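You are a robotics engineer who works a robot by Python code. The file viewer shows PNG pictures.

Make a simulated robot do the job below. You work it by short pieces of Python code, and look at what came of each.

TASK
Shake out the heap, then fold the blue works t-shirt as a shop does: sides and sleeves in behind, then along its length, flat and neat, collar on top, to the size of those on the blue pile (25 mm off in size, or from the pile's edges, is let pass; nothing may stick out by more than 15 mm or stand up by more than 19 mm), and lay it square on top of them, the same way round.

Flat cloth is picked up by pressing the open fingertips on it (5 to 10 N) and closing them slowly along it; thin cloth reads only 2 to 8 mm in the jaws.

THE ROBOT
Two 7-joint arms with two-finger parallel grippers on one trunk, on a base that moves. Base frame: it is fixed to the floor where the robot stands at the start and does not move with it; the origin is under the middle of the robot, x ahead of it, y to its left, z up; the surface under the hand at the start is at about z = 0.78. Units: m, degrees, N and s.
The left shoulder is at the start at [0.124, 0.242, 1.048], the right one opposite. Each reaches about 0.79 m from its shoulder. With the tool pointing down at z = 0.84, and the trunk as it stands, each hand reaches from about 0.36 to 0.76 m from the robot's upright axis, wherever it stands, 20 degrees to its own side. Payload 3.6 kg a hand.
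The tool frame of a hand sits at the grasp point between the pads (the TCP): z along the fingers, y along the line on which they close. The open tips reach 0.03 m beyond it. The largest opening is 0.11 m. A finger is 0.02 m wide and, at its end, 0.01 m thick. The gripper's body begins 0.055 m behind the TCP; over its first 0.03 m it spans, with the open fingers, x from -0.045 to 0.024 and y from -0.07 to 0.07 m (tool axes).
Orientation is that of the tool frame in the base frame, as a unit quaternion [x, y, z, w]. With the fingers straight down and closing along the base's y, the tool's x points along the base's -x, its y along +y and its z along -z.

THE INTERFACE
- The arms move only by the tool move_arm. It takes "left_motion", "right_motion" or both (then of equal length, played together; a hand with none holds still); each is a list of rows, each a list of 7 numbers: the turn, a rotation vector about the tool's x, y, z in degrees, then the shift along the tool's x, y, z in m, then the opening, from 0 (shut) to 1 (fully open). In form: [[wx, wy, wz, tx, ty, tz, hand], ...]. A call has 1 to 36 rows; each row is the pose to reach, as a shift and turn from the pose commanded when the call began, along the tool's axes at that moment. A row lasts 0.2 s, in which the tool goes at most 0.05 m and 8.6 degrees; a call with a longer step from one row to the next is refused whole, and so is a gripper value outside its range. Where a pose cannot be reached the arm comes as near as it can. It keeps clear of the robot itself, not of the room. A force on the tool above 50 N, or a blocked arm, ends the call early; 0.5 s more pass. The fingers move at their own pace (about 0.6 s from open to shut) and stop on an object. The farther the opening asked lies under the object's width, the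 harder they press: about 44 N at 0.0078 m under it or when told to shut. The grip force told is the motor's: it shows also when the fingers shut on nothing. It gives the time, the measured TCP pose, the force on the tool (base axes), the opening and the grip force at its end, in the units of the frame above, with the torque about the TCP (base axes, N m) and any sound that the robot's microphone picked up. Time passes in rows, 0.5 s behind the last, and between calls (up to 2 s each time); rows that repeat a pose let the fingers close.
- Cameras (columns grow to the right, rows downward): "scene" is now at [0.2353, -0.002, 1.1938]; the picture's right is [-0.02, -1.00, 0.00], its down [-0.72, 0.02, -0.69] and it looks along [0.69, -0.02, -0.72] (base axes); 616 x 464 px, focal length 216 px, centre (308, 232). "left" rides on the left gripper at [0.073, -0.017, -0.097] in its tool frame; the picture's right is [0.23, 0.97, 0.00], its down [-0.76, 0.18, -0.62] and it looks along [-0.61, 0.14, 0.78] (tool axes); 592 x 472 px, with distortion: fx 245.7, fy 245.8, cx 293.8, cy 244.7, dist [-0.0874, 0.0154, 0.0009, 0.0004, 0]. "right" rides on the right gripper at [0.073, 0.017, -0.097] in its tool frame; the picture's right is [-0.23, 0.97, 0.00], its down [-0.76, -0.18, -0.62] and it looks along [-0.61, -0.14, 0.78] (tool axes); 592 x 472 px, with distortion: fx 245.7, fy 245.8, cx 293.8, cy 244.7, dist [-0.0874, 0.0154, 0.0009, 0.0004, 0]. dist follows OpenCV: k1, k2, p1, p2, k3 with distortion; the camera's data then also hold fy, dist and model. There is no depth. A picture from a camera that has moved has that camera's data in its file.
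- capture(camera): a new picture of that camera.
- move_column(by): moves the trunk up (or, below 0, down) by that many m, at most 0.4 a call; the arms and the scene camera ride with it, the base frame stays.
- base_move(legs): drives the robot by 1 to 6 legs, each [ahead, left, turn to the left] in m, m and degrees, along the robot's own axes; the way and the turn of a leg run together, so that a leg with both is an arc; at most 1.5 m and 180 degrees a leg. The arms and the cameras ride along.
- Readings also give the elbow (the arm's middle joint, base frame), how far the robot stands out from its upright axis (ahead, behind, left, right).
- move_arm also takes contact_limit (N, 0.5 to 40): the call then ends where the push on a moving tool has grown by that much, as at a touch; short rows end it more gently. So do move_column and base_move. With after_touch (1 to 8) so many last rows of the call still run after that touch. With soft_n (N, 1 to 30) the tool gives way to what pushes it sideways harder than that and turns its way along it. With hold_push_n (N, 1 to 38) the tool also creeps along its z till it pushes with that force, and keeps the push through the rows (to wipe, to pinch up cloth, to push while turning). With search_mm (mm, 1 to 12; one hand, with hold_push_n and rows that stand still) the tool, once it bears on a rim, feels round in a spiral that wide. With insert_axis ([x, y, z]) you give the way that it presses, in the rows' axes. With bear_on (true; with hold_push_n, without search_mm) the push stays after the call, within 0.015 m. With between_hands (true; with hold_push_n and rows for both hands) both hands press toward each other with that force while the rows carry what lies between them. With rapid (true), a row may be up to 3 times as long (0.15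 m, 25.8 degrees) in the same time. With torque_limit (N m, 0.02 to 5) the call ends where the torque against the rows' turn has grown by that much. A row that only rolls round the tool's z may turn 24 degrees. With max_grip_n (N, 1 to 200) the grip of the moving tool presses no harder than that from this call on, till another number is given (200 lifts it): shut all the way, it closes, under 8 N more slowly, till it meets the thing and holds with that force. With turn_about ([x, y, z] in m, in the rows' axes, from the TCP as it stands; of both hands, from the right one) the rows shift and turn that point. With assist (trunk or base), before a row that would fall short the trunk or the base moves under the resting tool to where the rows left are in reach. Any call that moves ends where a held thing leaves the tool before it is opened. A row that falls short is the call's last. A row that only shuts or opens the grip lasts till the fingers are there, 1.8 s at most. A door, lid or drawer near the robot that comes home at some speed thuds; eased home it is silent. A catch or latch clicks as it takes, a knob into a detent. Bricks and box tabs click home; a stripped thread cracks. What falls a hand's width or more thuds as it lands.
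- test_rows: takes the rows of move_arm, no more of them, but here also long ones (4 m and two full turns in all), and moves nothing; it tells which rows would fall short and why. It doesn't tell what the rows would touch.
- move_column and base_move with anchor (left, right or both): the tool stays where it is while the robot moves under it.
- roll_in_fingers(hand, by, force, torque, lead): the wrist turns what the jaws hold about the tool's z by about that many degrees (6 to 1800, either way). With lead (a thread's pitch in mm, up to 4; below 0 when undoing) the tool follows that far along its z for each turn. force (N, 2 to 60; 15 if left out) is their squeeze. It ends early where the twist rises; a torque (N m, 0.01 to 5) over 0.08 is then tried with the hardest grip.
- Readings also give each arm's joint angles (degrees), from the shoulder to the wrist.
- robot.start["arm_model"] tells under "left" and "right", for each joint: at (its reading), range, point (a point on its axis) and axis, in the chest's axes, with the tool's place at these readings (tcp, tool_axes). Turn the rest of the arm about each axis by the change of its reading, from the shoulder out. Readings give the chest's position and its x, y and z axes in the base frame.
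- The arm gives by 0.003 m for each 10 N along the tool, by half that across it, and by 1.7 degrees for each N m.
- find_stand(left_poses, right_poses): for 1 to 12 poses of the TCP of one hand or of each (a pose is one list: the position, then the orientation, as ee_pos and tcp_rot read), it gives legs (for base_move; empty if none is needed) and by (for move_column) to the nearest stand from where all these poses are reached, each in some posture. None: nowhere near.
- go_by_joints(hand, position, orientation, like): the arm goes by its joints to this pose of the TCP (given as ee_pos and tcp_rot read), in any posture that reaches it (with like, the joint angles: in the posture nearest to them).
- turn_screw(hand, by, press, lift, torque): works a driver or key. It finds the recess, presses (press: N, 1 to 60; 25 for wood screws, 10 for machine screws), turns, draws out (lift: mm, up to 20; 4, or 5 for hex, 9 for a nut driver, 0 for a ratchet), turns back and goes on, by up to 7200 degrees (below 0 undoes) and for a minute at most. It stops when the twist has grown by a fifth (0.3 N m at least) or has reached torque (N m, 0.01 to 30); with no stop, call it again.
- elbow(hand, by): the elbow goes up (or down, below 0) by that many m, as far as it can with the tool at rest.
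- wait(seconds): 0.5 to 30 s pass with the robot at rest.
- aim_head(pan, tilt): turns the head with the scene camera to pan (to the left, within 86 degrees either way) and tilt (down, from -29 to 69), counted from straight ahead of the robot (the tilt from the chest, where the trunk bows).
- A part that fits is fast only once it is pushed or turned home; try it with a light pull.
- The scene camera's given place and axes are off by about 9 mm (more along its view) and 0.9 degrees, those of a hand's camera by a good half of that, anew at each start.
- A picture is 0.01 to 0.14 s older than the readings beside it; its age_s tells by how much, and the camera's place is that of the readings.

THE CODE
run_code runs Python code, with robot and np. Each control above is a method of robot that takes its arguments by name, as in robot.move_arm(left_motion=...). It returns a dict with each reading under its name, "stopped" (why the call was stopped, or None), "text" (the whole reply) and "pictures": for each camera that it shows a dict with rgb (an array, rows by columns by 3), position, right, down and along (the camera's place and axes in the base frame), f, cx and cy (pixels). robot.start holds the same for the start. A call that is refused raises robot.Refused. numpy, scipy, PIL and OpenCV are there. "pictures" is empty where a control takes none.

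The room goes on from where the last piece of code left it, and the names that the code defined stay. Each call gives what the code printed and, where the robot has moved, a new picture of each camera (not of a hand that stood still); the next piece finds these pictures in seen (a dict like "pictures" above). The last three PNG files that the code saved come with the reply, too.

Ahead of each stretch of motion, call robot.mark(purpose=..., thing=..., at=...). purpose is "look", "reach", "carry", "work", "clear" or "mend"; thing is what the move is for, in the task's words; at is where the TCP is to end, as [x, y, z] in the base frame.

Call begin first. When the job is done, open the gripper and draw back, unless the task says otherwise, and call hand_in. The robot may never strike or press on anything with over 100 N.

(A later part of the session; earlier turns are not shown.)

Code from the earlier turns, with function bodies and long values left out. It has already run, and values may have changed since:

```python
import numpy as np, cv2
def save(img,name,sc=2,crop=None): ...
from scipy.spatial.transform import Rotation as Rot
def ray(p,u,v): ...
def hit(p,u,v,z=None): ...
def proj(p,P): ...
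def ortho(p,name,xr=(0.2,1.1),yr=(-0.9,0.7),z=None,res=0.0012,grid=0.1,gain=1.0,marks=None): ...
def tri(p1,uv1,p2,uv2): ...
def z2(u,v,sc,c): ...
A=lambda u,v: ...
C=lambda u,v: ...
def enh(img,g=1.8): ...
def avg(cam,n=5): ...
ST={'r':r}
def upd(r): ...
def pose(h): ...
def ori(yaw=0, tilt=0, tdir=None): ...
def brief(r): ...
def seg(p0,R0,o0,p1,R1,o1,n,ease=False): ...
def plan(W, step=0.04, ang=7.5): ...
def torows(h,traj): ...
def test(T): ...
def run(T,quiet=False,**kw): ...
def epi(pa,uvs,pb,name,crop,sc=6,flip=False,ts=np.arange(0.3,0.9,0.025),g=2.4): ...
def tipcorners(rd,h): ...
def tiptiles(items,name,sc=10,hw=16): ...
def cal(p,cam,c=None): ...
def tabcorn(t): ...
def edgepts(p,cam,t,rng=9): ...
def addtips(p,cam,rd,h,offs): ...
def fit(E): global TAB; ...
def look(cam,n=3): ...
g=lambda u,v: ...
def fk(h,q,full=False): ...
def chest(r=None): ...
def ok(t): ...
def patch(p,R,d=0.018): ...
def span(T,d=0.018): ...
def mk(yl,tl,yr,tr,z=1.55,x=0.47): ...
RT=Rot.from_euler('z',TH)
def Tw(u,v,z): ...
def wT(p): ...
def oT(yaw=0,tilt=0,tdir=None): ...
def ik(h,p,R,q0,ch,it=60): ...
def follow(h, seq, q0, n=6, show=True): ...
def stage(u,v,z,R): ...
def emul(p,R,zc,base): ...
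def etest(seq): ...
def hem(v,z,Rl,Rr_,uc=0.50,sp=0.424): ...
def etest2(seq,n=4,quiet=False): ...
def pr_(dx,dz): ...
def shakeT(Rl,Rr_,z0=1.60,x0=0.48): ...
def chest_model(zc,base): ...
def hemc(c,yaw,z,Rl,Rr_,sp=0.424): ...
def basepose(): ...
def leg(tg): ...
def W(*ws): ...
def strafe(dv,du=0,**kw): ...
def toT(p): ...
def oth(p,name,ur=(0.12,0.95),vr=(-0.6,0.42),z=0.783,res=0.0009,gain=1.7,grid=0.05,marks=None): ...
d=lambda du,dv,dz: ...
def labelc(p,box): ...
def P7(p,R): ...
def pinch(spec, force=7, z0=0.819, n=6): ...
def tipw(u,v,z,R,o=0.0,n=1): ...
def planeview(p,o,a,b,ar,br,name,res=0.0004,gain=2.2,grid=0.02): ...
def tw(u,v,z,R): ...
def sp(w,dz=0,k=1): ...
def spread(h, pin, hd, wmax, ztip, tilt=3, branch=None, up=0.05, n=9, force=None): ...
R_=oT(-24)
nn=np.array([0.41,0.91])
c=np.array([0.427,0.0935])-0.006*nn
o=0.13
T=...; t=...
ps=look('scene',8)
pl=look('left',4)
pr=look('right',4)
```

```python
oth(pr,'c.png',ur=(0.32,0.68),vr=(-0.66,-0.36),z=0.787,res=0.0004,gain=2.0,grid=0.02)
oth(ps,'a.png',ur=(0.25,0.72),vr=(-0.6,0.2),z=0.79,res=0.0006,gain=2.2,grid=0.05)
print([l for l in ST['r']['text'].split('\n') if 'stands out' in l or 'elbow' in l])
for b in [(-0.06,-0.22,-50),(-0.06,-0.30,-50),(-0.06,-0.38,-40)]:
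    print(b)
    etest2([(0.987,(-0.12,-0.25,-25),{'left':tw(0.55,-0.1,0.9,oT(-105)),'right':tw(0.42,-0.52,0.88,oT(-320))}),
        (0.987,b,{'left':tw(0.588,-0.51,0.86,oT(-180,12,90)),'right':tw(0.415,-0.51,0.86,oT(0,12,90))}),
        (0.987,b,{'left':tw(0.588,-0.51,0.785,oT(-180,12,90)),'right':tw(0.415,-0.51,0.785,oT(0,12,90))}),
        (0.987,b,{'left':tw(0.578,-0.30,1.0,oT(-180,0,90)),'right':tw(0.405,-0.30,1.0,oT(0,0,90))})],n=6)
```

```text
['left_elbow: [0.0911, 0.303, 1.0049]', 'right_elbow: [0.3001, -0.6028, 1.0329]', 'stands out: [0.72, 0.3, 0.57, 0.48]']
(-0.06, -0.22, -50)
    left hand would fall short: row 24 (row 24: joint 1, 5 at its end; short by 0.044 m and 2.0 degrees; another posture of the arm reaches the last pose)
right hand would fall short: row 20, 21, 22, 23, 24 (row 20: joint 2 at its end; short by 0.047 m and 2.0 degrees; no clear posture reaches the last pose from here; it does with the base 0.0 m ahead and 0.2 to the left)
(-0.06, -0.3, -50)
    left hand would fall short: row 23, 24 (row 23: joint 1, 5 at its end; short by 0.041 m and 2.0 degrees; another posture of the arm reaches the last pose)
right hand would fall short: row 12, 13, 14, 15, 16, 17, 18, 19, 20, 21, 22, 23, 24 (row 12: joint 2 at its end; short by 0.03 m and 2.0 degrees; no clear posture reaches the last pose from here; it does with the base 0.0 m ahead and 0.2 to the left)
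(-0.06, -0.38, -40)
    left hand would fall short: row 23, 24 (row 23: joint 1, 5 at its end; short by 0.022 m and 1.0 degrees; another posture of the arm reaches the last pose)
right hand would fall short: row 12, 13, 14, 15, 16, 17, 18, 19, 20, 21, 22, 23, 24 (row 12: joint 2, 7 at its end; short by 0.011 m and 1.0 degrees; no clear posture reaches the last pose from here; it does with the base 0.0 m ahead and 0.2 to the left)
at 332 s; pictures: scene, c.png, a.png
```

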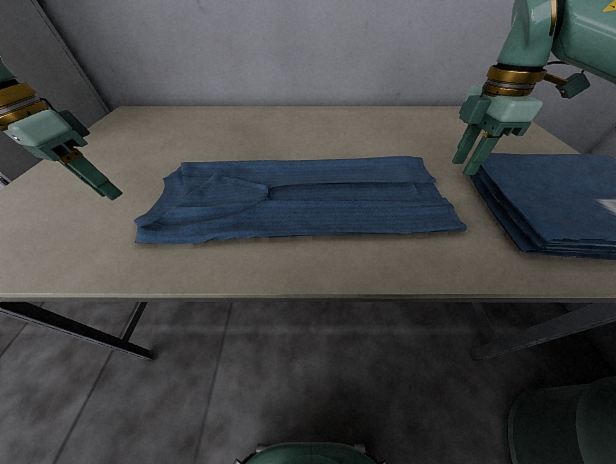

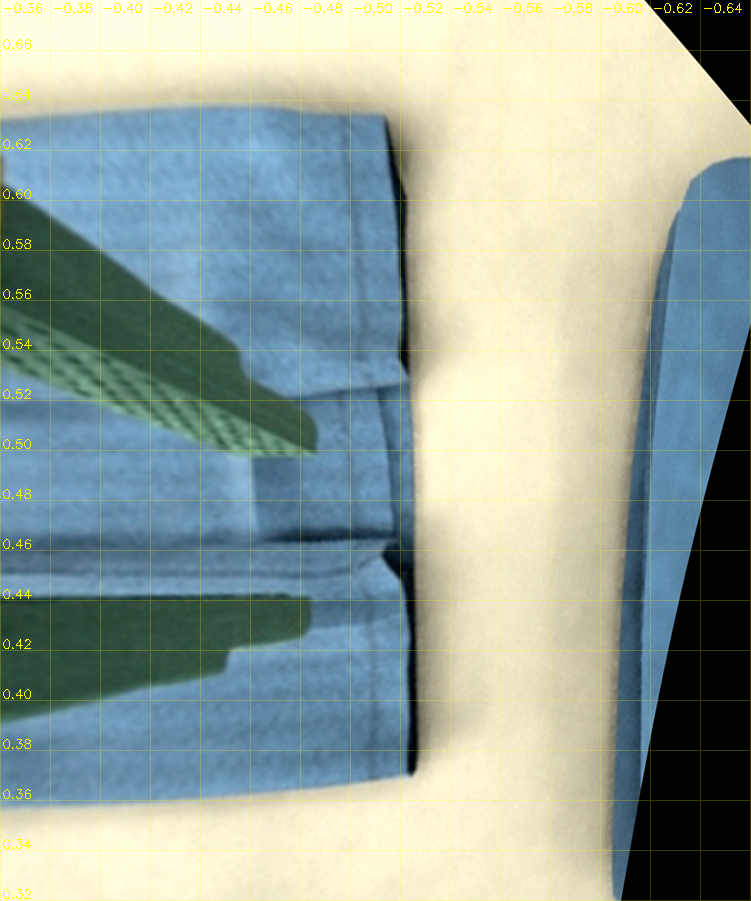

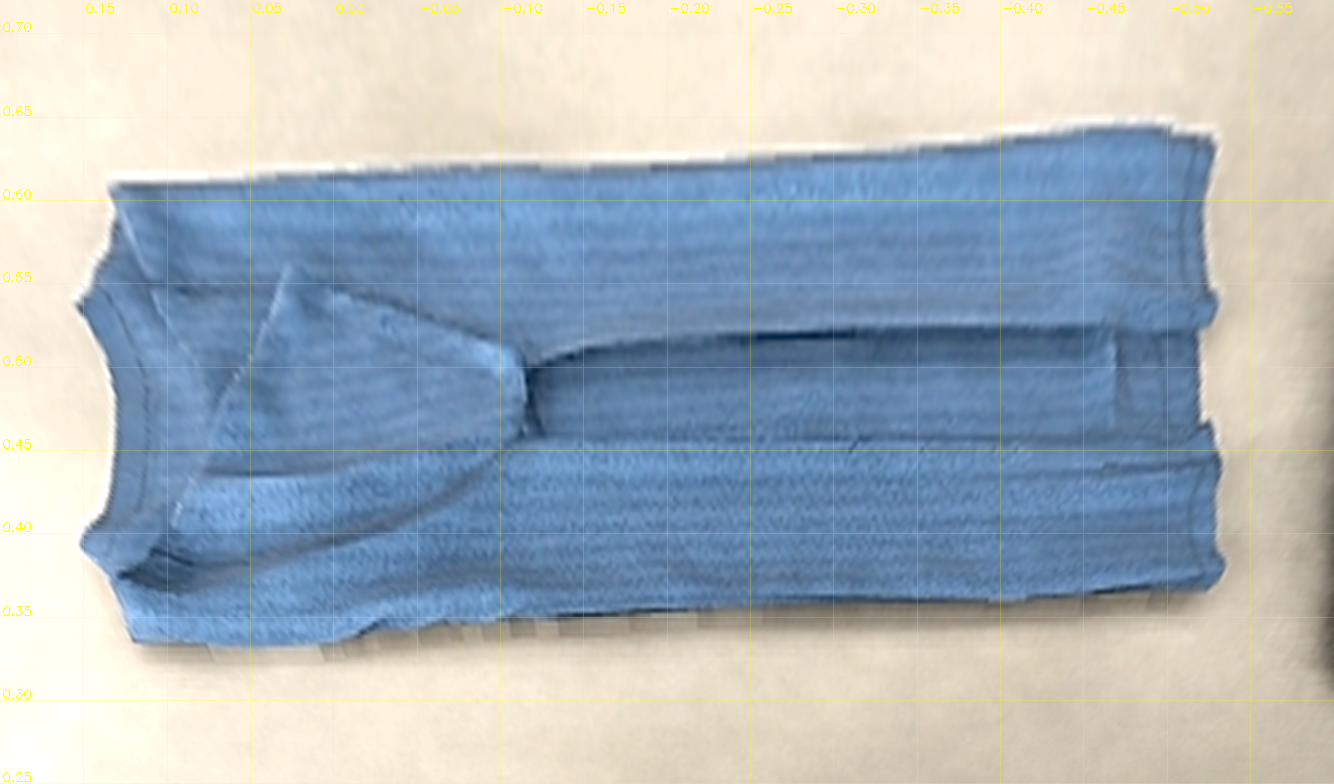

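```python
import re,time
def shortrows(t):
    out={}
    for h in('left','right'):
        m=re.search(h+r' hand would fall short: row ([0-9, ]+)\(row \d+: ([^;]*)',t['text'])
        out[h]=([int(x) for x in m.group(1).replace(',',' ').split()],m.group(2).replace(' (1 is at the shoulder)','').replace(' at its end','')) if m else ([],'')
    return out
def trows(seq):
    # seq: list of (zc,base,{hand:(p,R)},n)
    T={h:[] for h in seq[0][2]}
    for h in T:
        cur=pose(h)
        for zc,b,w,n in seq:
            p,R=emul(*w[h],zc,b);T[h]+=seg(*cur,0.0,p,R,0.0,n);cur=(p,R)
    return robot.test_rows(**{h+'_motion':torows(h,T[h]) for h in T})
def pair(v,z,tilt,ul,ur,yl=-180,yr=0):
    td=90 if tilt>0 else -90
    return {'left':tw(ul,v,z,oT(yl,abs(tilt),td)),'right':tw(ur,v,z,oT(yr,abs(tilt),td))}
def window(u0,hd,zc,z,tilt,ul,ur,mid=-0.40):
    b=(u0,0,hd);res=[]
    pre=[(zc,(-0.15,0,hd/2),{'left':tw(0.5,0.05,0.9,oT(-105)),'right':tw(0.40,-0.40,0.9,oT(-320))},4),(zc,b,pair(mid,z,tilt,ul,ur),6)]
    for end in (mid+0.39,mid-0.39):
        s=shortrows(trows(pre+[(zc,b,pair(end,z,tilt,ul,ur),26)]))
        bad=sorted((r_,h,s[h][1]) for h in s for r_ in s[h][0] if r_>=10)
        if bad and bad[0][0]==10: return 'mid bad %s %s'%(bad[0][1],bad[0][2])
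        res.append('%.2f %s'%(mid+(end-mid)*((bad[0][0]-11)/26 if bad else 1),(bad[0][1][0]+':'+bad[0][2]) if bad else ''))
    return res
t0=time.time()
for hd in (-40,-50,-60):
  for u0 in (-0.10,-0.03):
    for zc in (1.0,1.12):
        print(hd,u0,zc,'hem',window(u0,hd,zc,0.785,12,0.588,0.415),'top',window(u0,hd,zc,1.0,0,0.575,0.40))
print(time.time()-t0)
```

```text
-40 -0.1 1.0 hem mid bad left the arm is stretched top mid bad left the arm is stretched
-40 -0.1 1.12 hem mid bad left the arm is stretched top mid bad left the arm is stretched
-40 -0.03 1.0 hem mid bad left the arm is stretched top mid bad left the arm is stretched
-40 -0.03 1.12 hem mid bad left the arm is stretched top mid bad left the arm is stretched
-50 -0.1 1.0 hem mid bad left the arm is stretched top mid bad left the arm is stretched
-50 -0.1 1.12 hem mid bad left the arm is stretched top mid bad left the arm is stretched
-50 -0.03 1.0 hem ['-0.21 r:joint 2, 7', '-0.40 l:the arm is stretched'] top ['-0.25 r:joint 2', '-0.40 l:the arm is stretched']
-50 -0.03 1.12 hem mid bad left the arm is stretched top ['-0.22 r:joint 2, 7', '-0.40 l:the arm is stretched']
-60 -0.1 1.0 hem mid bad right joint 2 top mid bad left the arm is stretched
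-60 -0.1 1.12 hem mid bad left the arm is stretched top mid bad right the arm is stretched
-60 -0.03 1.0 hem mid bad right joint 2 top mid bad right joint 2
-60 -0.03 1.12 hem mid bad right the arm is stretched top mid bad right joint 2
15.06702446937561
at 332 s; pictures: scene
```

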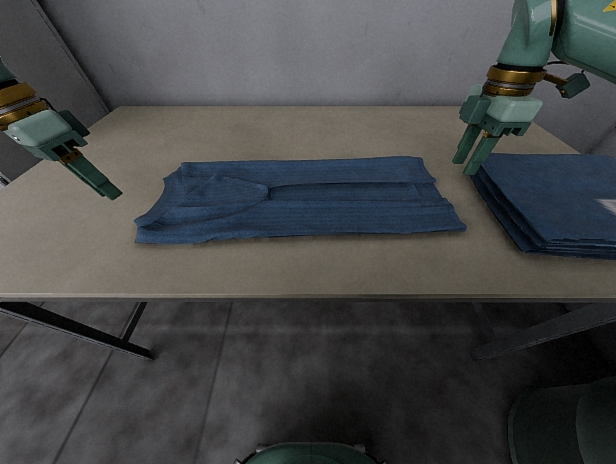

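```python
def oo(yaw,a,b): 
    # a: lean of the fingers toward +v (deg), b: toward +u
    return RT*Rot.from_rotvec([np.radians(a),0,0])*Rot.from_rotvec([0,-np.radians(b),0])*ori(yaw)
print((RT.inv()*oo(0,20,10)).apply([0,0,1]))
def pair(v,z,a,ul,ur,bl=0,br=0,yl=-180,yr=0):
    return {'left':tw(ul,v,z,oo(yl,a,bl)),'right':tw(ur,v,z,oo(yr,a,br))}
def window(u0,hd,zc,z,a,ul,ur,mid=-0.25,bl=0,br=0):
    b=(u0,0,hd);res=[]
    pre=[(zc,(-0.15,0,hd/2),{'left':tw(0.5,0.1,0.9,oT(-105)),'right':tw(0.40,-0.35,0.9,oT(-320))},4),(zc,b,pair(mid,z,a,ul,ur,bl,br),6)]
    for end in (mid+0.39,mid-0.39):
        s=shortrows(trows(pre+[(zc,b,pair(end,z,a,ul,ur,bl,br),26)]))
        bad=sorted((r_,h,s[h][1]) for h in s for r_ in s[h][0] if r_>=10)
        if bad and bad[0][0]==10: return 'mid bad %s %s'%(bad[0][1],bad[0][2])
        res.append('%.2f %s'%(mid+(end-mid)*((bad[0][0]-11)/26 if bad else 1),(bad[0][1][0]+':'+bad[0][2]) if bad else ''))
    return res
t0=time.time()
for hd,mid in ((-20,-0.1),(-30,-0.2),(-40,-0.25)):
  for u0 in (-0.02,):
    for zc in (1.0,1.1):
      for (bl,br) in ((0,0),(15,20)):
        print(hd,u0,zc,bl,br,'hem',window(u0,hd,zc,0.785,12,0.588,0.415,mid,bl,br),'top',window(u0,hd,zc,0.98,0,0.575,0.40,mid,bl,br),'lay',window(u0,hd,zc,0.81,-40,0.555,0.38,mid,bl,br))
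print(time.time()-t0)
```

```text
[ 0.17364818  0.33682409 -0.92541658]
-20 -0.02 1.0 0 0 hem mid bad right joint 5, 7 top mid bad right joint 6, 7 lay mid bad right joint 5, 7
-20 -0.02 1.0 15 20 hem mid bad right joint 5, 7 top mid bad right joint 5, 6, 7 lay mid bad right joint 5, 7
-20 -0.02 1.1 0 0 hem mid bad right joint 5, 7 top mid bad right joint 5, 7 lay mid bad right joint 5, 7
-20 -0.02 1.1 15 20 hem mid bad right joint 5, 7 top mid bad right joint 5, 7 lay mid bad right joint 5, 7
-30 -0.02 1.0 0 0 hem ['-0.14 r:joint 2, 7', '-0.25 r:joint 3, 7'] top ['-0.12 r:joint 6, 7', '-0.31 l:the arm is stretched'] lay mid bad right joint 5, 7
-30 -0.02 1.0 15 20 hem mid bad right joint 5, 7 top mid bad right joint 5, 7 lay mid bad right joint 5, 7
-30 -0.02 1.1 0 0 hem mid bad right joint 5, 7 top ['-0.17 r:joint 5, 7', '-0.31 l:the arm is stretched'] lay mid bad right joint 5, 7
-30 -0.02 1.1 15 20 hem mid bad right joint 5, 7 top mid bad right joint 5, 7 lay mid bad right joint 5, 7
-40 -0.02 1.0 0 0 hem ['-0.17 r:joint 5, 7', '-0.35 l:the arm is stretched'] top ['-0.13 r:joint 2, 7', '-0.35 l:the arm is stretched'] lay mid bad right joint 5, 7
-40 -0.02 1.0 15 20 hem ['-0.19 r:joint 2, 7', '-0.39 l:the arm is stretched'] top ['-0.23 r:joint 5, 7', '-0.40 l:the arm is stretched'] lay mid bad right joint 5, 7
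-40 -0.02 1.1 0 0 hem ['-0.16 r:joint 5, 7', '-0.31 l:the arm is stretched'] top ['-0.13 r:joint 2, 7', '-0.35 l:the arm is stretched'] lay mid bad right joint 5, 7
-40 -0.02 1.1 15 20 hem mid bad right joint 5, 7 top mid bad right joint 5, 7 lay mid bad right joint 5, 7
22.082125425338745
at 332 s; pictures: scene
```

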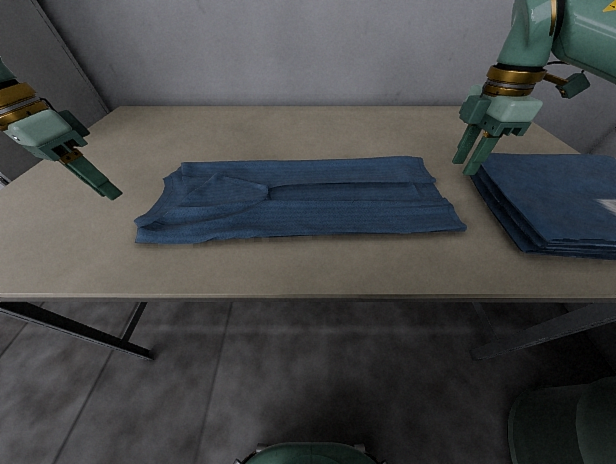

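```python
am=robot.start['arm_model']
for h in ('left','right'):
    print(h); print(am[h])
def window(u0,hd,zc,z,a,ul,ur,mid=-0.25,bl=0,br=0,yr=0,yl=-180):
    b=(u0,0,hd);res=[]
    pre=[(zc,(-0.15,0,hd/2),{'left':tw(0.5,0.1,0.9,oT(-105)),'right':tw(0.40,-0.35,0.9,oT(-320 if yr>-90 else -235))},4),(zc,b,pair(mid,z,a,ul,ur,bl,br,yl,yr),6)]
    for end in (mid+0.39,mid-0.39):
        s=shortrows(trows(pre+[(zc,b,pair(end,z,a,ul,ur,bl,br,yl,yr),26)]))
        bad=sorted((r_,h,s[h][1]) for h in s for r_ in s[h][0] if r_>=10)
        if bad and bad[0][0]==10: return 'mid bad %s %s'%(bad[0][1],bad[0][2])
        res.append('%.2f %s'%(mid+(end-mid)*((bad[0][0]-11)/26 if bad else 1),(bad[0][1][0]+':'+bad[0][2]) if bad else ''))
    return res
for hd,mid in ((-20,-0.1),(-30,-0.2),(-40,-0.25)):
  for u0 in (-0.02,):
    for zc in (1.0,1.1):
      for (bl,br) in ((0,0),):
        print(hd,u0,zc,bl,br,'hem',window(u0,hd,zc,0.785,12,0.60,0.40,mid,bl,br,-180),'top',window(u0,hd,zc,0.98,0,0.585,0.385,mid,bl,br,-180),'lay',window(u0,hd,zc,0.81,-40,0.565,0.365,mid,bl,br,-180))
```

```text
left
{'at': [132.08, 53.34, -91.01, 102.84, 157.98, -132.54, 100.3], 'range': [[-66.0, 170.0], [-23.0, 147.0], [-147.0, 147.0], [2.0, 144.0], [-164.0, 164.0], [-164.0, 164.0], [-172.0, 172.0]], 'point': [[0.0192, 0.1736, 0.0001], [0.0192, 0.2416, 0.0001], [0.0607, 0.3167, 0.0376], [0.1751, 0.4745, 0.1404], [0.2371, 0.4234, 0.1941], [0.3336, 0.2744, 0.2769], [0.3498, 0.2743, 0.2244]], 'axis': [[0.0, -1.0, -0.0001], [-0.6707, -0.0001, 0.7417], [-0.4429, -0.8021, -0.4005], [0.6601, 0.0106, -0.7511], [-0.4931, 0.7604, -0.4227], [-0.9605, 0.161, 0.2269], [-0.2946, 0.0025, 0.9556]], 'slides': [False, False, False, False, False, False, False], 'tcp': [0.3896, 0.274, 0.0953], 'tool_axes': [[-0.9556, 0.0058,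 -0.2946], [0.0063, 1.0, -0.0007], [0.2946, -0.0025, -0.9556]]}
right
{'at': [141.33, 34.18, -97.29, 108.77, -96.43, 113.16, -143.46], 'range': [[-66.0, 170.0], [-23.0, 147.0], [-147.0, 147.0], [2.0, 144.0], [-164.0, 164.0], [-164.0, 164.0], [-172.0, 172.0]], 'point': [[0.0192, -0.1738, 0.0001], [0.0192, -0.2418, 0.0001], [0.0676, -0.2944, 0.0606], [0.1934, -0.3931, 0.2121], [0.2355, -0.3127, 0.2452], [0.2859, -0.1251, 0.2705], [0.302, -0.1249, 0.2179]], 'axis': [[0.0, -1.0, -0.0001], [0.7812, 0.0001, -0.6243], [0.5165, -0.5618, 0.6462], [-0.7304, 0.1049, 0.675], [0.2571, 0.9577, 0.1293], [-0.3451, 0.6994, -0.6259], [0.2926, 0.0038, -0.9562]], 'slides': [False, False, False, False, False, False, False], 'tcp': [0.3415, -0.1244, 0.0888], 'tool_axes': [[-0.9562, 0.0035, -0.2926], [0.0022, 1.0, 0.0047], [0.2926, 0.0038, -0.9562]]}
-20 -0.02 1.0 0 0 hem ['0.10 r:joint 2', '-0.22 l:joint 2'] top ['0.05 r:joint 2', '-0.24 l:the arm is stretched'] lay ['-0.09 r:joint 2, 6', '-0.43 l:joint 2']
-20 -0.02 1.1 0 0 hem ['0.10 r:joint 2', '-0.18 l:the arm is stretched'] top ['0.07 r:joint 2', '-0.24 l:the arm is stretched'] lay ['-0.09 r:joint 2, 5', '-0.39 l:joint 2']
-30 -0.02 1.0 0 0 hem ['0.02 r:joint 2', '-0.28 l:the arm is stretched'] top ['-0.01 r:joint 2', '-0.29 l:the arm is stretched'] lay ['-0.15 r:joint 2, 5, 6', '-0.50 l:joint 2']
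-30 -0.02 1.1 0 0 hem ['0.02 r:joint 2', '-0.23 l:the arm is stretched'] top ['-0.01 r:joint 2', '-0.29 l:the arm is stretched'] lay ['-0.15 r:joint 2, 5', '-0.46 l:the arm is stretched']
-40 -0.02 1.0 0 0 hem ['-0.05 r:joint 2', '-0.34 l:the arm is stretched'] top ['-0.08 r:joint 2', '-0.35 l:the arm is stretched'] lay ['-0.22 r:joint 2, 5', '-0.55 l:the arm is stretched']
-40 -0.02 1.1 0 0 hem ['-0.05 r:joint 2', '-0.29 l:joint 4'] top ['-0.08 r:joint 2', '-0.35 l:the arm is stretched'] lay ['-0.23 r:joint 2, 5', '-0.51 l:the arm is stretched']
at 332 s; pictures: scene
```

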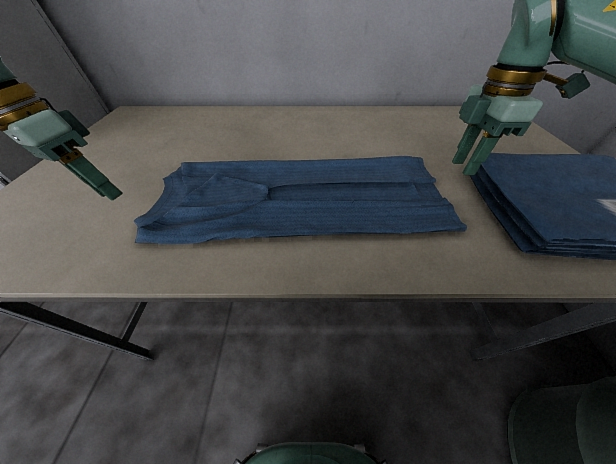

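```python
print('left foot end',wT(hit(ps,152,356,z=0.02)).round(3),'right foot end',wT(hit(ps,474,354,z=0.02)).round(3))
for z in (0.15,0.25,0.35): print('base front',z,wT(hit(ps,312,443,z=z)).round(3))
print(robot.start['text'][:1500])
for hd,m in ((-40,0),(-50,-0.07)):
    u0=-0.02
    print(hd,'hem',window(u0,hd,1.0,0.785,12,0.597,0.407,-0.2+m,0,6,-180))
    print(hd,'top',window(u0,hd,1.0,0.99,0,0.58,0.39,-0.2+m,0,6,-180))
    print(hd,'shoulder',window(u0,hd,1.0,0.79,-18,0.56,0.37,-0.28+m,0,6,-180))
    print(hd,'lifted',window(u0,hd,1.0,0.92,0,0.55,0.36,-0.2+m,0,6,-180))
    for zc in (1.05,1.2):
        print(hd,zc,'pile end',window(u0,hd,zc,0.86,45,0.53,0.34,-0.03+m,0,6,-180))
    for zc in (1.2,1.3):
        print(hd,zc,'pile start',window(u0,hd,zc,1.19,0,0.535,0.345,-0.2+m,0,6,-180))
```

```text
left foot end [0.278 0.486 0.02 ] right foot end [ 0.29  -0.963  0.02 ]
base front 0.15 [ 0.01  -0.226  0.15 ]
base front 0.25 [ 0.018 -0.225  0.25 ]
base front 0.35 [ 0.026 -0.223  0.35 ]
t: 0.0
left_ee_pos: [0.5069, 0.2741, 1.0298]
left_tcp_rot: [0.003, 1.0, -0.001, 0.001]
left_force: [0.0, 0.0, 0.0]
left_ft_torque: [0.0, 0.0, 0.0]
left_width: 0.11
left_finger_force: 0.1
left_joint angles: [132.1, 53.3, -91.0, 102.8, 158.0, -132.5, 100.3]
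left_elbow: [0.3141, 0.475, 1.136]
right_ee_pos: [0.4588, -0.1244, 1.0378]
right_tcp_rot: [0.002, 1.0, 0.002, 0.0]
right_force: [0.0, 0.0, 0.0]
right_ft_torque: [0.0, 0.0, 0.0]
right_width: 0.11
right_finger_force: 0.1
right_joint angles: [141.3, 34.2, -97.3, 108.8, -96.4, 113.2, -143.5]
right_elbow: [0.3531, -0.3931, 1.1992]
trunk travel left (down, up): [-0.166, 0.597]
robot x, y, heading: [0.0028, -0.0021, -0.1]
stands out: [0.56, 0.27, 0.54, 0.46]
chest position: [0.1057, 0.0002, 1.0531]
chest axes: [[0.9563, 0.0, -0.2924], [0.0, 1.0, -0.0001], [0.2924, 0.0001, 0.9563]]
head pan, tilt: [-1.3, 46.1]
-40 hem ['-0.05 r:joint 2', '-0.35 l:the arm is stretched']
-40 top ['-0.07 r:joint 2', '-0.35 l:the arm is stretched']
-40 shoulder ['-0.15 r:joint 2', '-0.48 l:the arm is stretched']
-40 lifted ['-0.05 r:joint 2', '-0.40 l:the arm is stretched']
-40 1.05 pile end ['0.11 r:joint 2', '-0.08 l:joint 5']
-40 1.2 pile end ['0.12 r:joint 2', '-0.18 l:the arm is stretched']
-40 1.2 pile start ['-0.04 r:joint 2', '-0.32 l:the arm is stretched']
-40 1.3 pile start ['-0.04 r:the arm is stretched', '-0.32 l:the arm is stretched']
-50 hem ['-0.14 r:joint 2', '-0.41 l:the arm is stretched']
-50 top ['-0.17 r:joint 2', '-0.41 l:the arm is stretched']
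-50 shoulder ['-0.22 r:joint 2', '-0.53 l:the arm is stretched']
-50 lifted ['-0.12 r:joint 2', '-0.45 l:the arm is stretched']
-50 1.05 pile end ['0.04 l:joint 3, 5', '-0.13 l:joint 3, 5']
-50 1.2 pile end ['0.05 r:joint 2', '-0.24 l:the arm is stretched']
-50 1.2 pile start ['-0.11 r:joint 2', '-0.38 l:the arm is stretched']
-50 1.3 pile start ['-0.11 r:the arm is stretched', '-0.36 l:the arm is stretched']
at 332 s; pictures: scene
```

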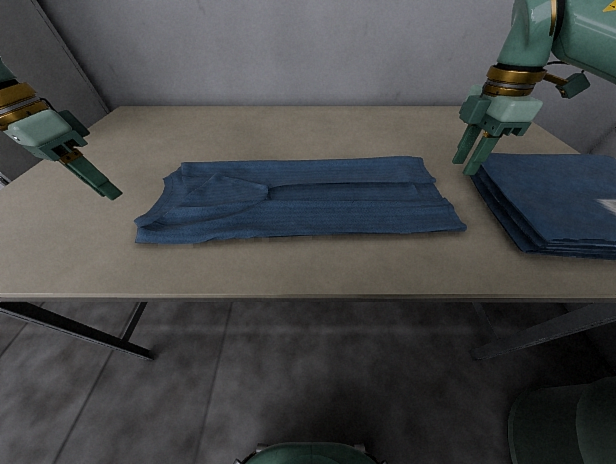

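```python
B1=(-0.02,-0.20,-40)
robot.mark(purpose='reach',thing='hem of the t-shirt',at=list(Tw(0.407,-0.52,0.82)))
g=pair(-0.52,0.875,12,0.597,0.407,0,6,-180,-180)
zc=ST['r']['chest position'][2]
W_={}
for h in g:
    p,R=emul(*g[h],zc,B1);p0,R0_=pose(h)
    Rm=Rot.from_rotvec((R*R0_.inv()).as_rotvec()/2)*R0_
    print(h,wT(p).round(3),np.degrees((R*R0_.inv()).as_rotvec()).round(0))
    W_[h]=[(p,R,0.042/0.11)]
T=plan(W_,step=0.045,ang=8)
t=test(T)
if ok(t):
    r=run(T)
    if not r['stopped']:
        r=upd(robot.base_move(legs=[leg(B1)]));brief(r);print(basepose())
        for h in g: print(h,wT(pose(h)[0]).round(3),wT(g[h][0]).round(3))
ps=look('scene',4); pl=look('left',6); pr=look('right',6)
oth(pl,'a.png',ur=(0.32,0.68),vr=(-0.66,-0.36),z=0.787,res=0.0004,gain=2.0,grid=0.02)
oth(pr,'c.png',ur=(0.30,0.66),vr=(-0.66,-0.36),z=0.787,res=0.0004,gain=2.0,grid=0.02)
```

```text
left [ 0.502 -0.071  0.885] [   4.    0. -110.]
right [ 0.354 -0.196  0.89 ] [ 20. -12. 128.]
every row is in reach
t 336.3 stopped None
left [ 0.506 -0.009  0.884] z [-0.2   0.13 -0.97] F [0.7, 0.4, -0.5] w 0.0423 gf 0.0 q [118.1, 4.9, -80.0, 36.3, 146.2, -152.3, -45.8]
right [ 0.377 -0.149  0.892] z [-0.12  0.21 -0.97] F [0.3, 0.2, -0.3] w 0.0421 gf 0.0 q [117.8, 13.3, -79.7, 88.0, -111.8, 109.7, 2.3]
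left joints allow a turn about the tool's z of: [130.0, -230.0] | right joints allow a turn about the tool's z of: [190.0, -170.0] | trunk travel left (down, up): [-0.101, 0.663] | robot x, y, heading: [-0.159, -0.2404, 7.5] | chest position: [-0.0231, -0.2243, 0.9869] | head pan, tilt: [-0.1, 50.0]
t 340.4 stopped None
left [ 0.664 -0.452  0.884] z [-0.06  0.23 -0.97] F [0.5, -0.2, -0.1] w 0.0423 gf 0.2 q [118.1, 4.9, -80.0, 36.3, 146.0, -152.2, -45.8]
right [ 0.474 -0.476  0.892] z [ 0.05  0.25 -0.97] F [0.2, 0.1, -0.6] w 0.0421 gf 0.0 q [117.7, 13.3, -79.6, 88.0, -111.8, 109.6, 2.5]
trunk travel left (down, up): [-0.101, 0.662] | robot x, y, heading: [0.0041, -0.2021, -32.7] | chest position: [0.1197, -0.2757, 0.9872] | head pan, tilt: [-0.1, 50.0]
[-2.11310033e-02 -2.01034078e-01 -3.98626137e+01]
left [ 0.602 -0.531  0.884] [ 0.597 -0.526  0.904]
right [ 0.411 -0.531  0.892] [ 0.404 -0.526  0.904]
at 340 s; pictures: scene, right, left, a.png, c.png
```

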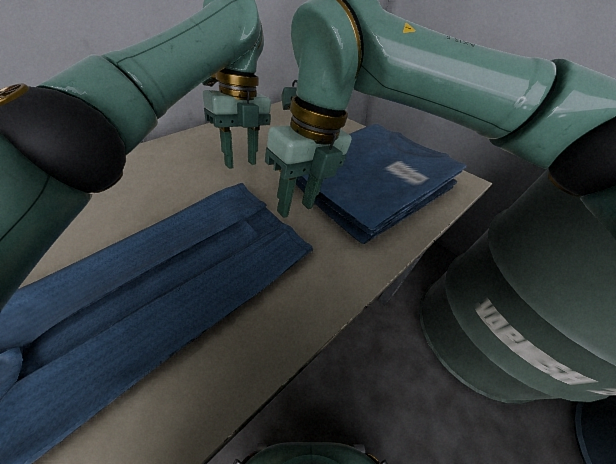

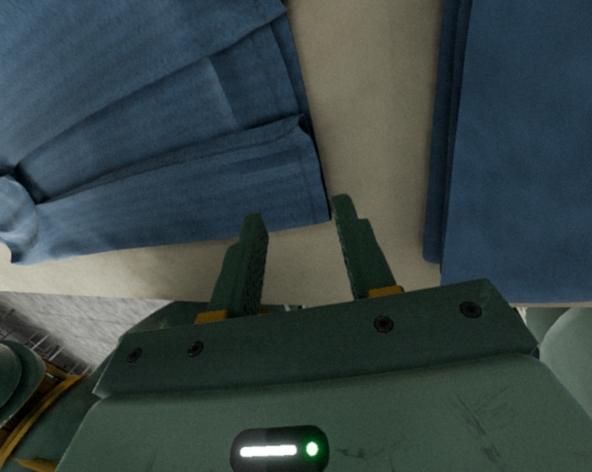

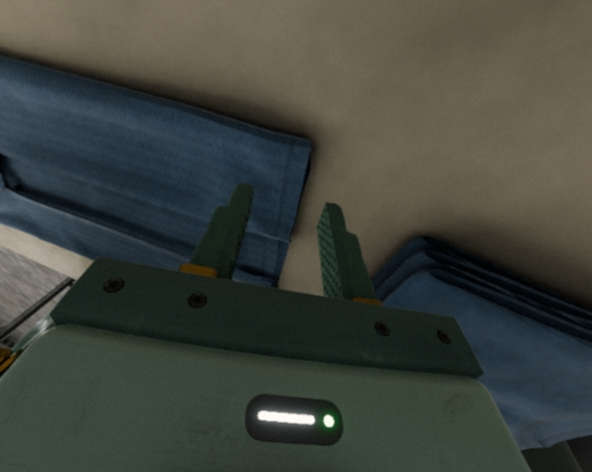

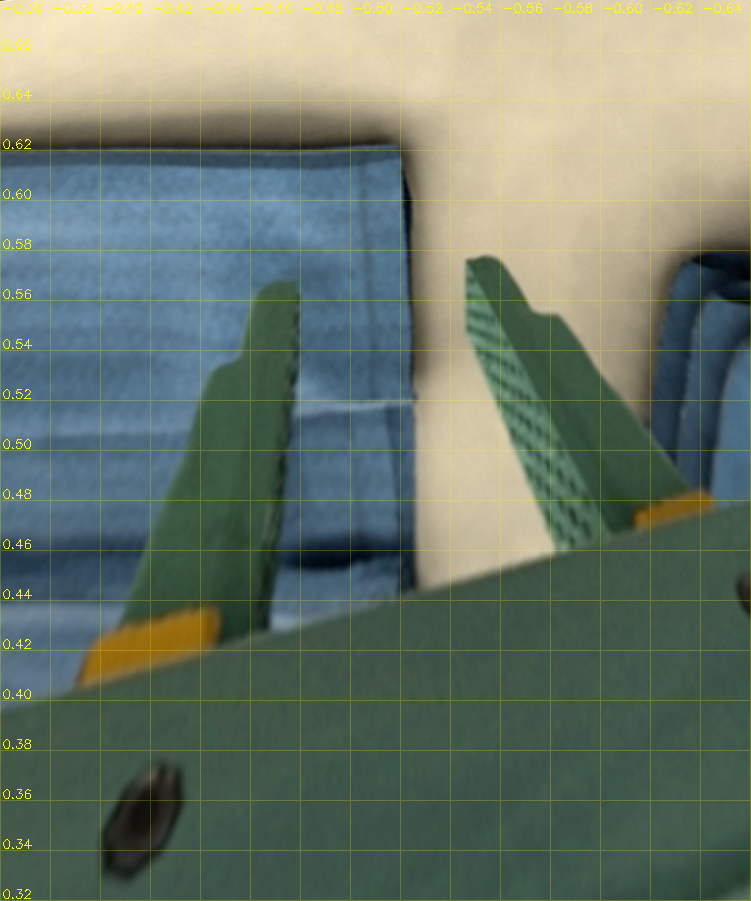

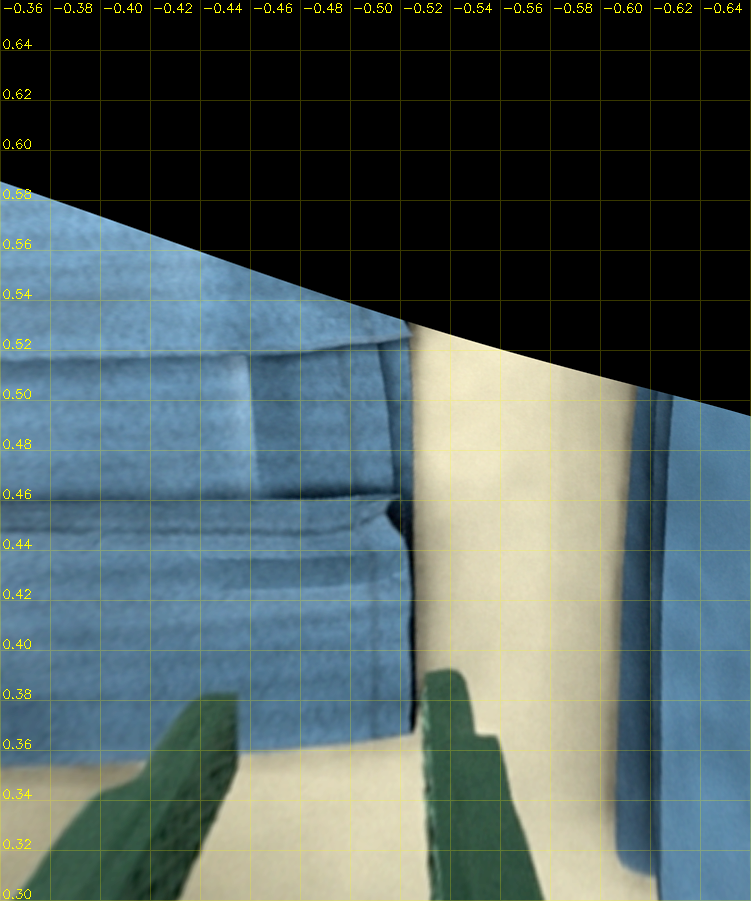

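```python
def tpinch(spec,force=7,n=6,pre=0.03,hold=5):
    # spec: {hand:(Pin tip of the resting pad [T u,v,z], R, dir to the moving finger [T du,dv], opening m)}
    G={}
    for h,(P,R,d,w) in spec.items():
        y=R.apply([0,1,0]);y=y*np.sign(y@Tw(d[0],d[1],0))
        G[h]=(Tw(*P)+y*w/2-R.apply([0,0,0.03]),R,y,w)
    A={h:([(p+[0,0,pre],R,w/0.11)] if pre else [])+[(p,R,w/0.11,2)] for h,(p,R,y,w) in G.items()}
    T=plan(A);t=test(T)
    if not ok(t): return None
    r=run(T)
    if r['stopped']: return r
    T={}
    for h,(p,R,y,w) in G.items():
        p=pose(h)[0];d=-y*(w-0.005)/2;o=w/0.11
        T[h]=[(p,R,o)]*hold+[(p+d*i/n,R,o*(1-i/n)) for i in range(1,n+1)]+[(p+d,R,0.0)]*2
    return run(T,hold_push_n=force)
r=tpinch({'left':((0.589,-0.499,0.7905),oo(-180,9,0),(0,-1),0.036),'right':((0.403,-0.499,0.7905),oo(-180,9,5),(0,-1),0.036)})
ps=look('scene',4); pl=look('left',4); pr=look('right',4)
save(enh(pl['rgb'],2.0),'a.png',3,(100,40,480,300))
save(enh(pr['rgb'],2.0),'b.png',3,(100,40,480,300))
save(enh(ps['rgb'],2.2),'c.png',6,(180,140,360,290))
```

```text
every row is in reach
t 341.7 stopped None
left [ 0.649 -0.444  0.818] z [-0.02  0.16 -0.99] F [0.7, -0.2, -0.1] w 0.0363 gf 0.0 q [107.9, 14.8, -75.3, 58.9, 131.4, -139.1, -44.3]
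right [ 0.462 -0.467  0.817] z [ 0.07  0.17 -0.98] F [0.2, 0.5, -0.3] w 0.0363 gf 0.1 q [111.5, 14.0, -84.7, 95.8, -119.1, 103.2, 10.2]
left joints allow a turn about the tool's z of: [140.0, -250.0] | right joints allow a turn about the tool's z of: [180.0, -180.0] | trunk travel left (down, up): [-0.101, 0.662] | robot x, y, heading: [0.004, -0.2021, -32.7] | chest position: [0.1197, -0.2755, 0.9872] | head pan, tilt: [-0.1, 50.0]
t 344.4 stopped None
left [ 0.648 -0.428  0.816] z [-0.02  0.15 -0.99] F [0.4, -1.7, 5.9] w 0.0027 gf 43.7 q [107.3, 18.7, -75.6, 64.6, 132.4, -138.7, -43.1]
right [ 0.46  -0.452  0.815] z [ 0.07  0.16 -0.98] F [0.7, -1.5, 6.0] w 0.0029 gf 43.4 q [111.2, 12.2, -84.8, 96.5, -119.8, 102.8, 12.7]
left joints allow a turn about the tool's z of: [140.0, -250.0] | right joints allow a turn about the tool's z of: [180.0, -190.0] | trunk travel left (down, up): [-0.101, 0.662] | robot x, y, heading: [0.004, -0.2021, -32.7] | chest position: [0.1193, -0.2755, 0.9872] | head pan, tilt: [-0.1, 50.0]
at 344 s; pictures: scene, right, left, a.png, b.png, c.png
```

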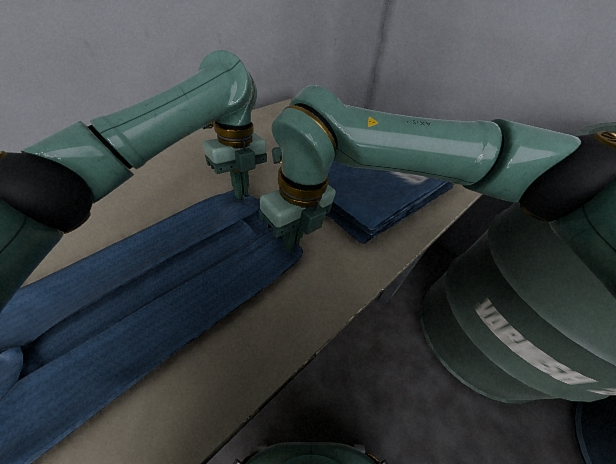

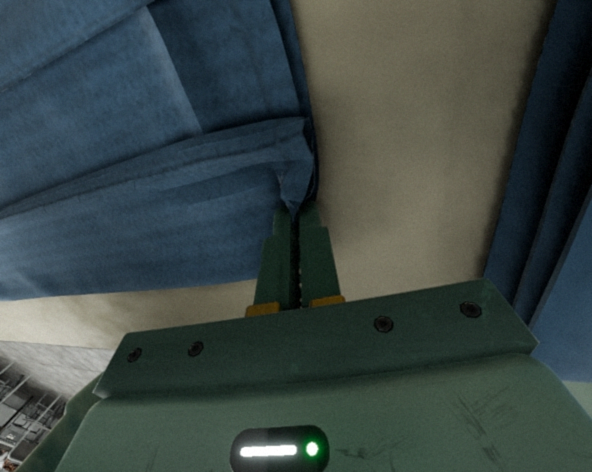

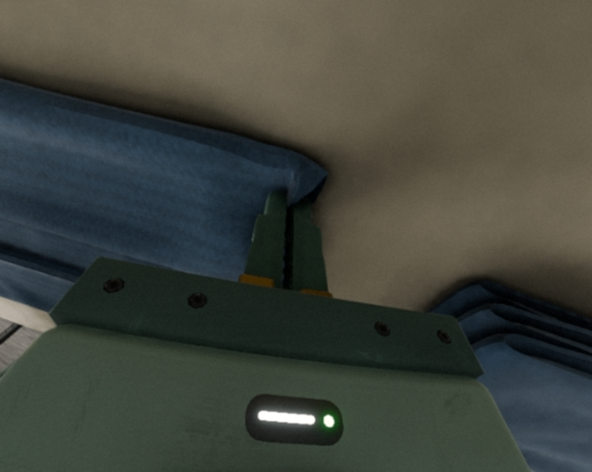

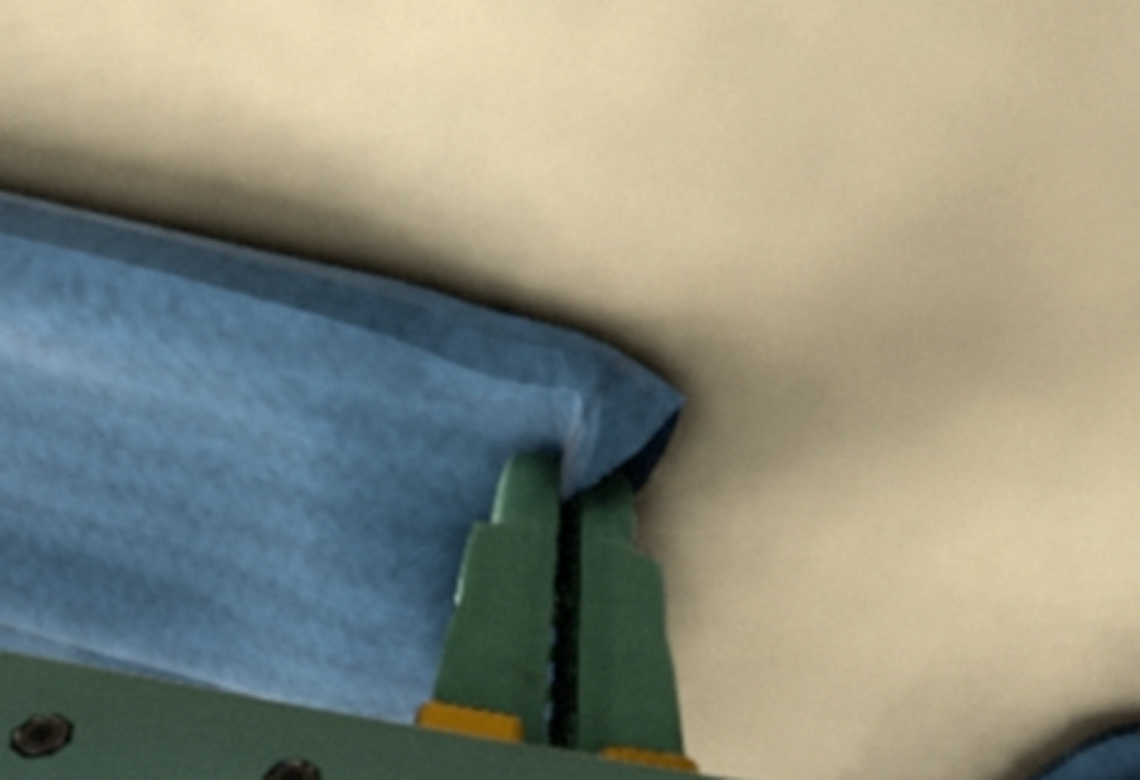

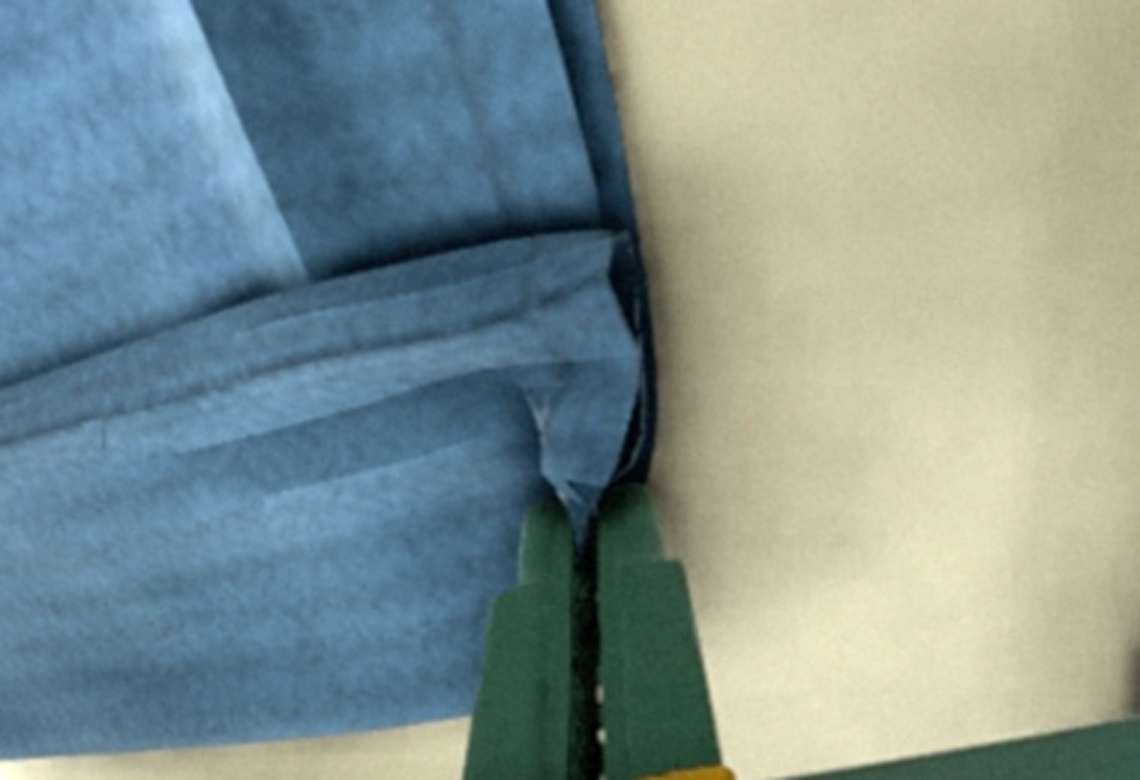

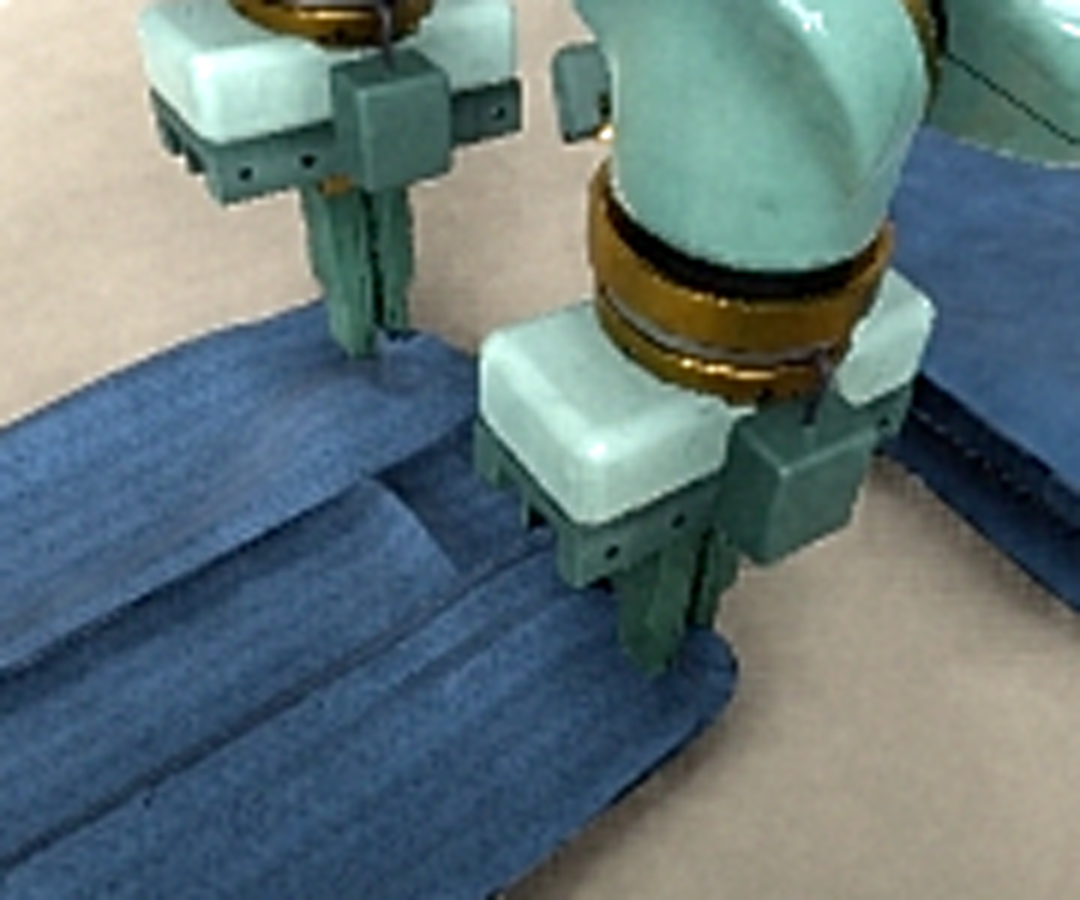

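```python
robot.mark(purpose='work',thing='hem of the t-shirt',at=list(Tw(0.37,0.095,0.83)))
def pw(v,z,a,ul,ur,n=1,o=0.0,br=5,dv=0):
    return tipw(ul,v+dv,z,oo(-180,a,0),o,n),tipw(ur,v,z,oo(-180,a,br),o,n)
def pplan(L,**k): return plan({'left':[x[0] for x in L],'right':[x[1] for x in L]},**k)
T=pplan([pw(-0.485,0.815,9,0.589,0.402,2),pw(-0.445,0.855,7,0.588,0.399,2)])
t=test(T)
if ok(t): r=run(T)
ps=look('scene',4); pl=look('left',4); pr=look('right',4)
save(enh(pl['rgb'],2.0),'a.png',3,(100,40,480,300))
save(enh(pr['rgb'],2.0),'b.png',3,(100,40,480,300))
save(enh(ps['rgb'],2.2),'c.png',6,(150,120,350,290))
```

```text
every row is in reach
t 345.8 stopped None
left [ 0.639 -0.372  0.881] z [-0.01  0.13 -0.99] F [0.4, -0.2, -0.2] w 0.0025 gf 43.7 q [118.2, 31.1, -82.9, 80.2, 146.2, -138.7, -37.4]
right [ 0.45  -0.396  0.882] z [ 0.07  0.13 -0.99] F [0.5, 0.2, -0.6] w 0.0028 gf 42.3 q [119.4, 4.1, -81.2, 95.3, -116.6, 109.4, 17.4]
left joints allow a turn about the tool's z of: [150.0, -250.0] | right joints allow a turn about the tool's z of: [180.0, -190.0] | trunk travel left (down, up): [-0.101, 0.662] | robot x, y, heading: [0.004, -0.2021, -32.7] | chest position: [0.1199, -0.2758, 0.9874] | head pan, tilt: [-0.1, 50.0]
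at 346 s; pictures: scene, right, left, a.png, b.png, c.png
```

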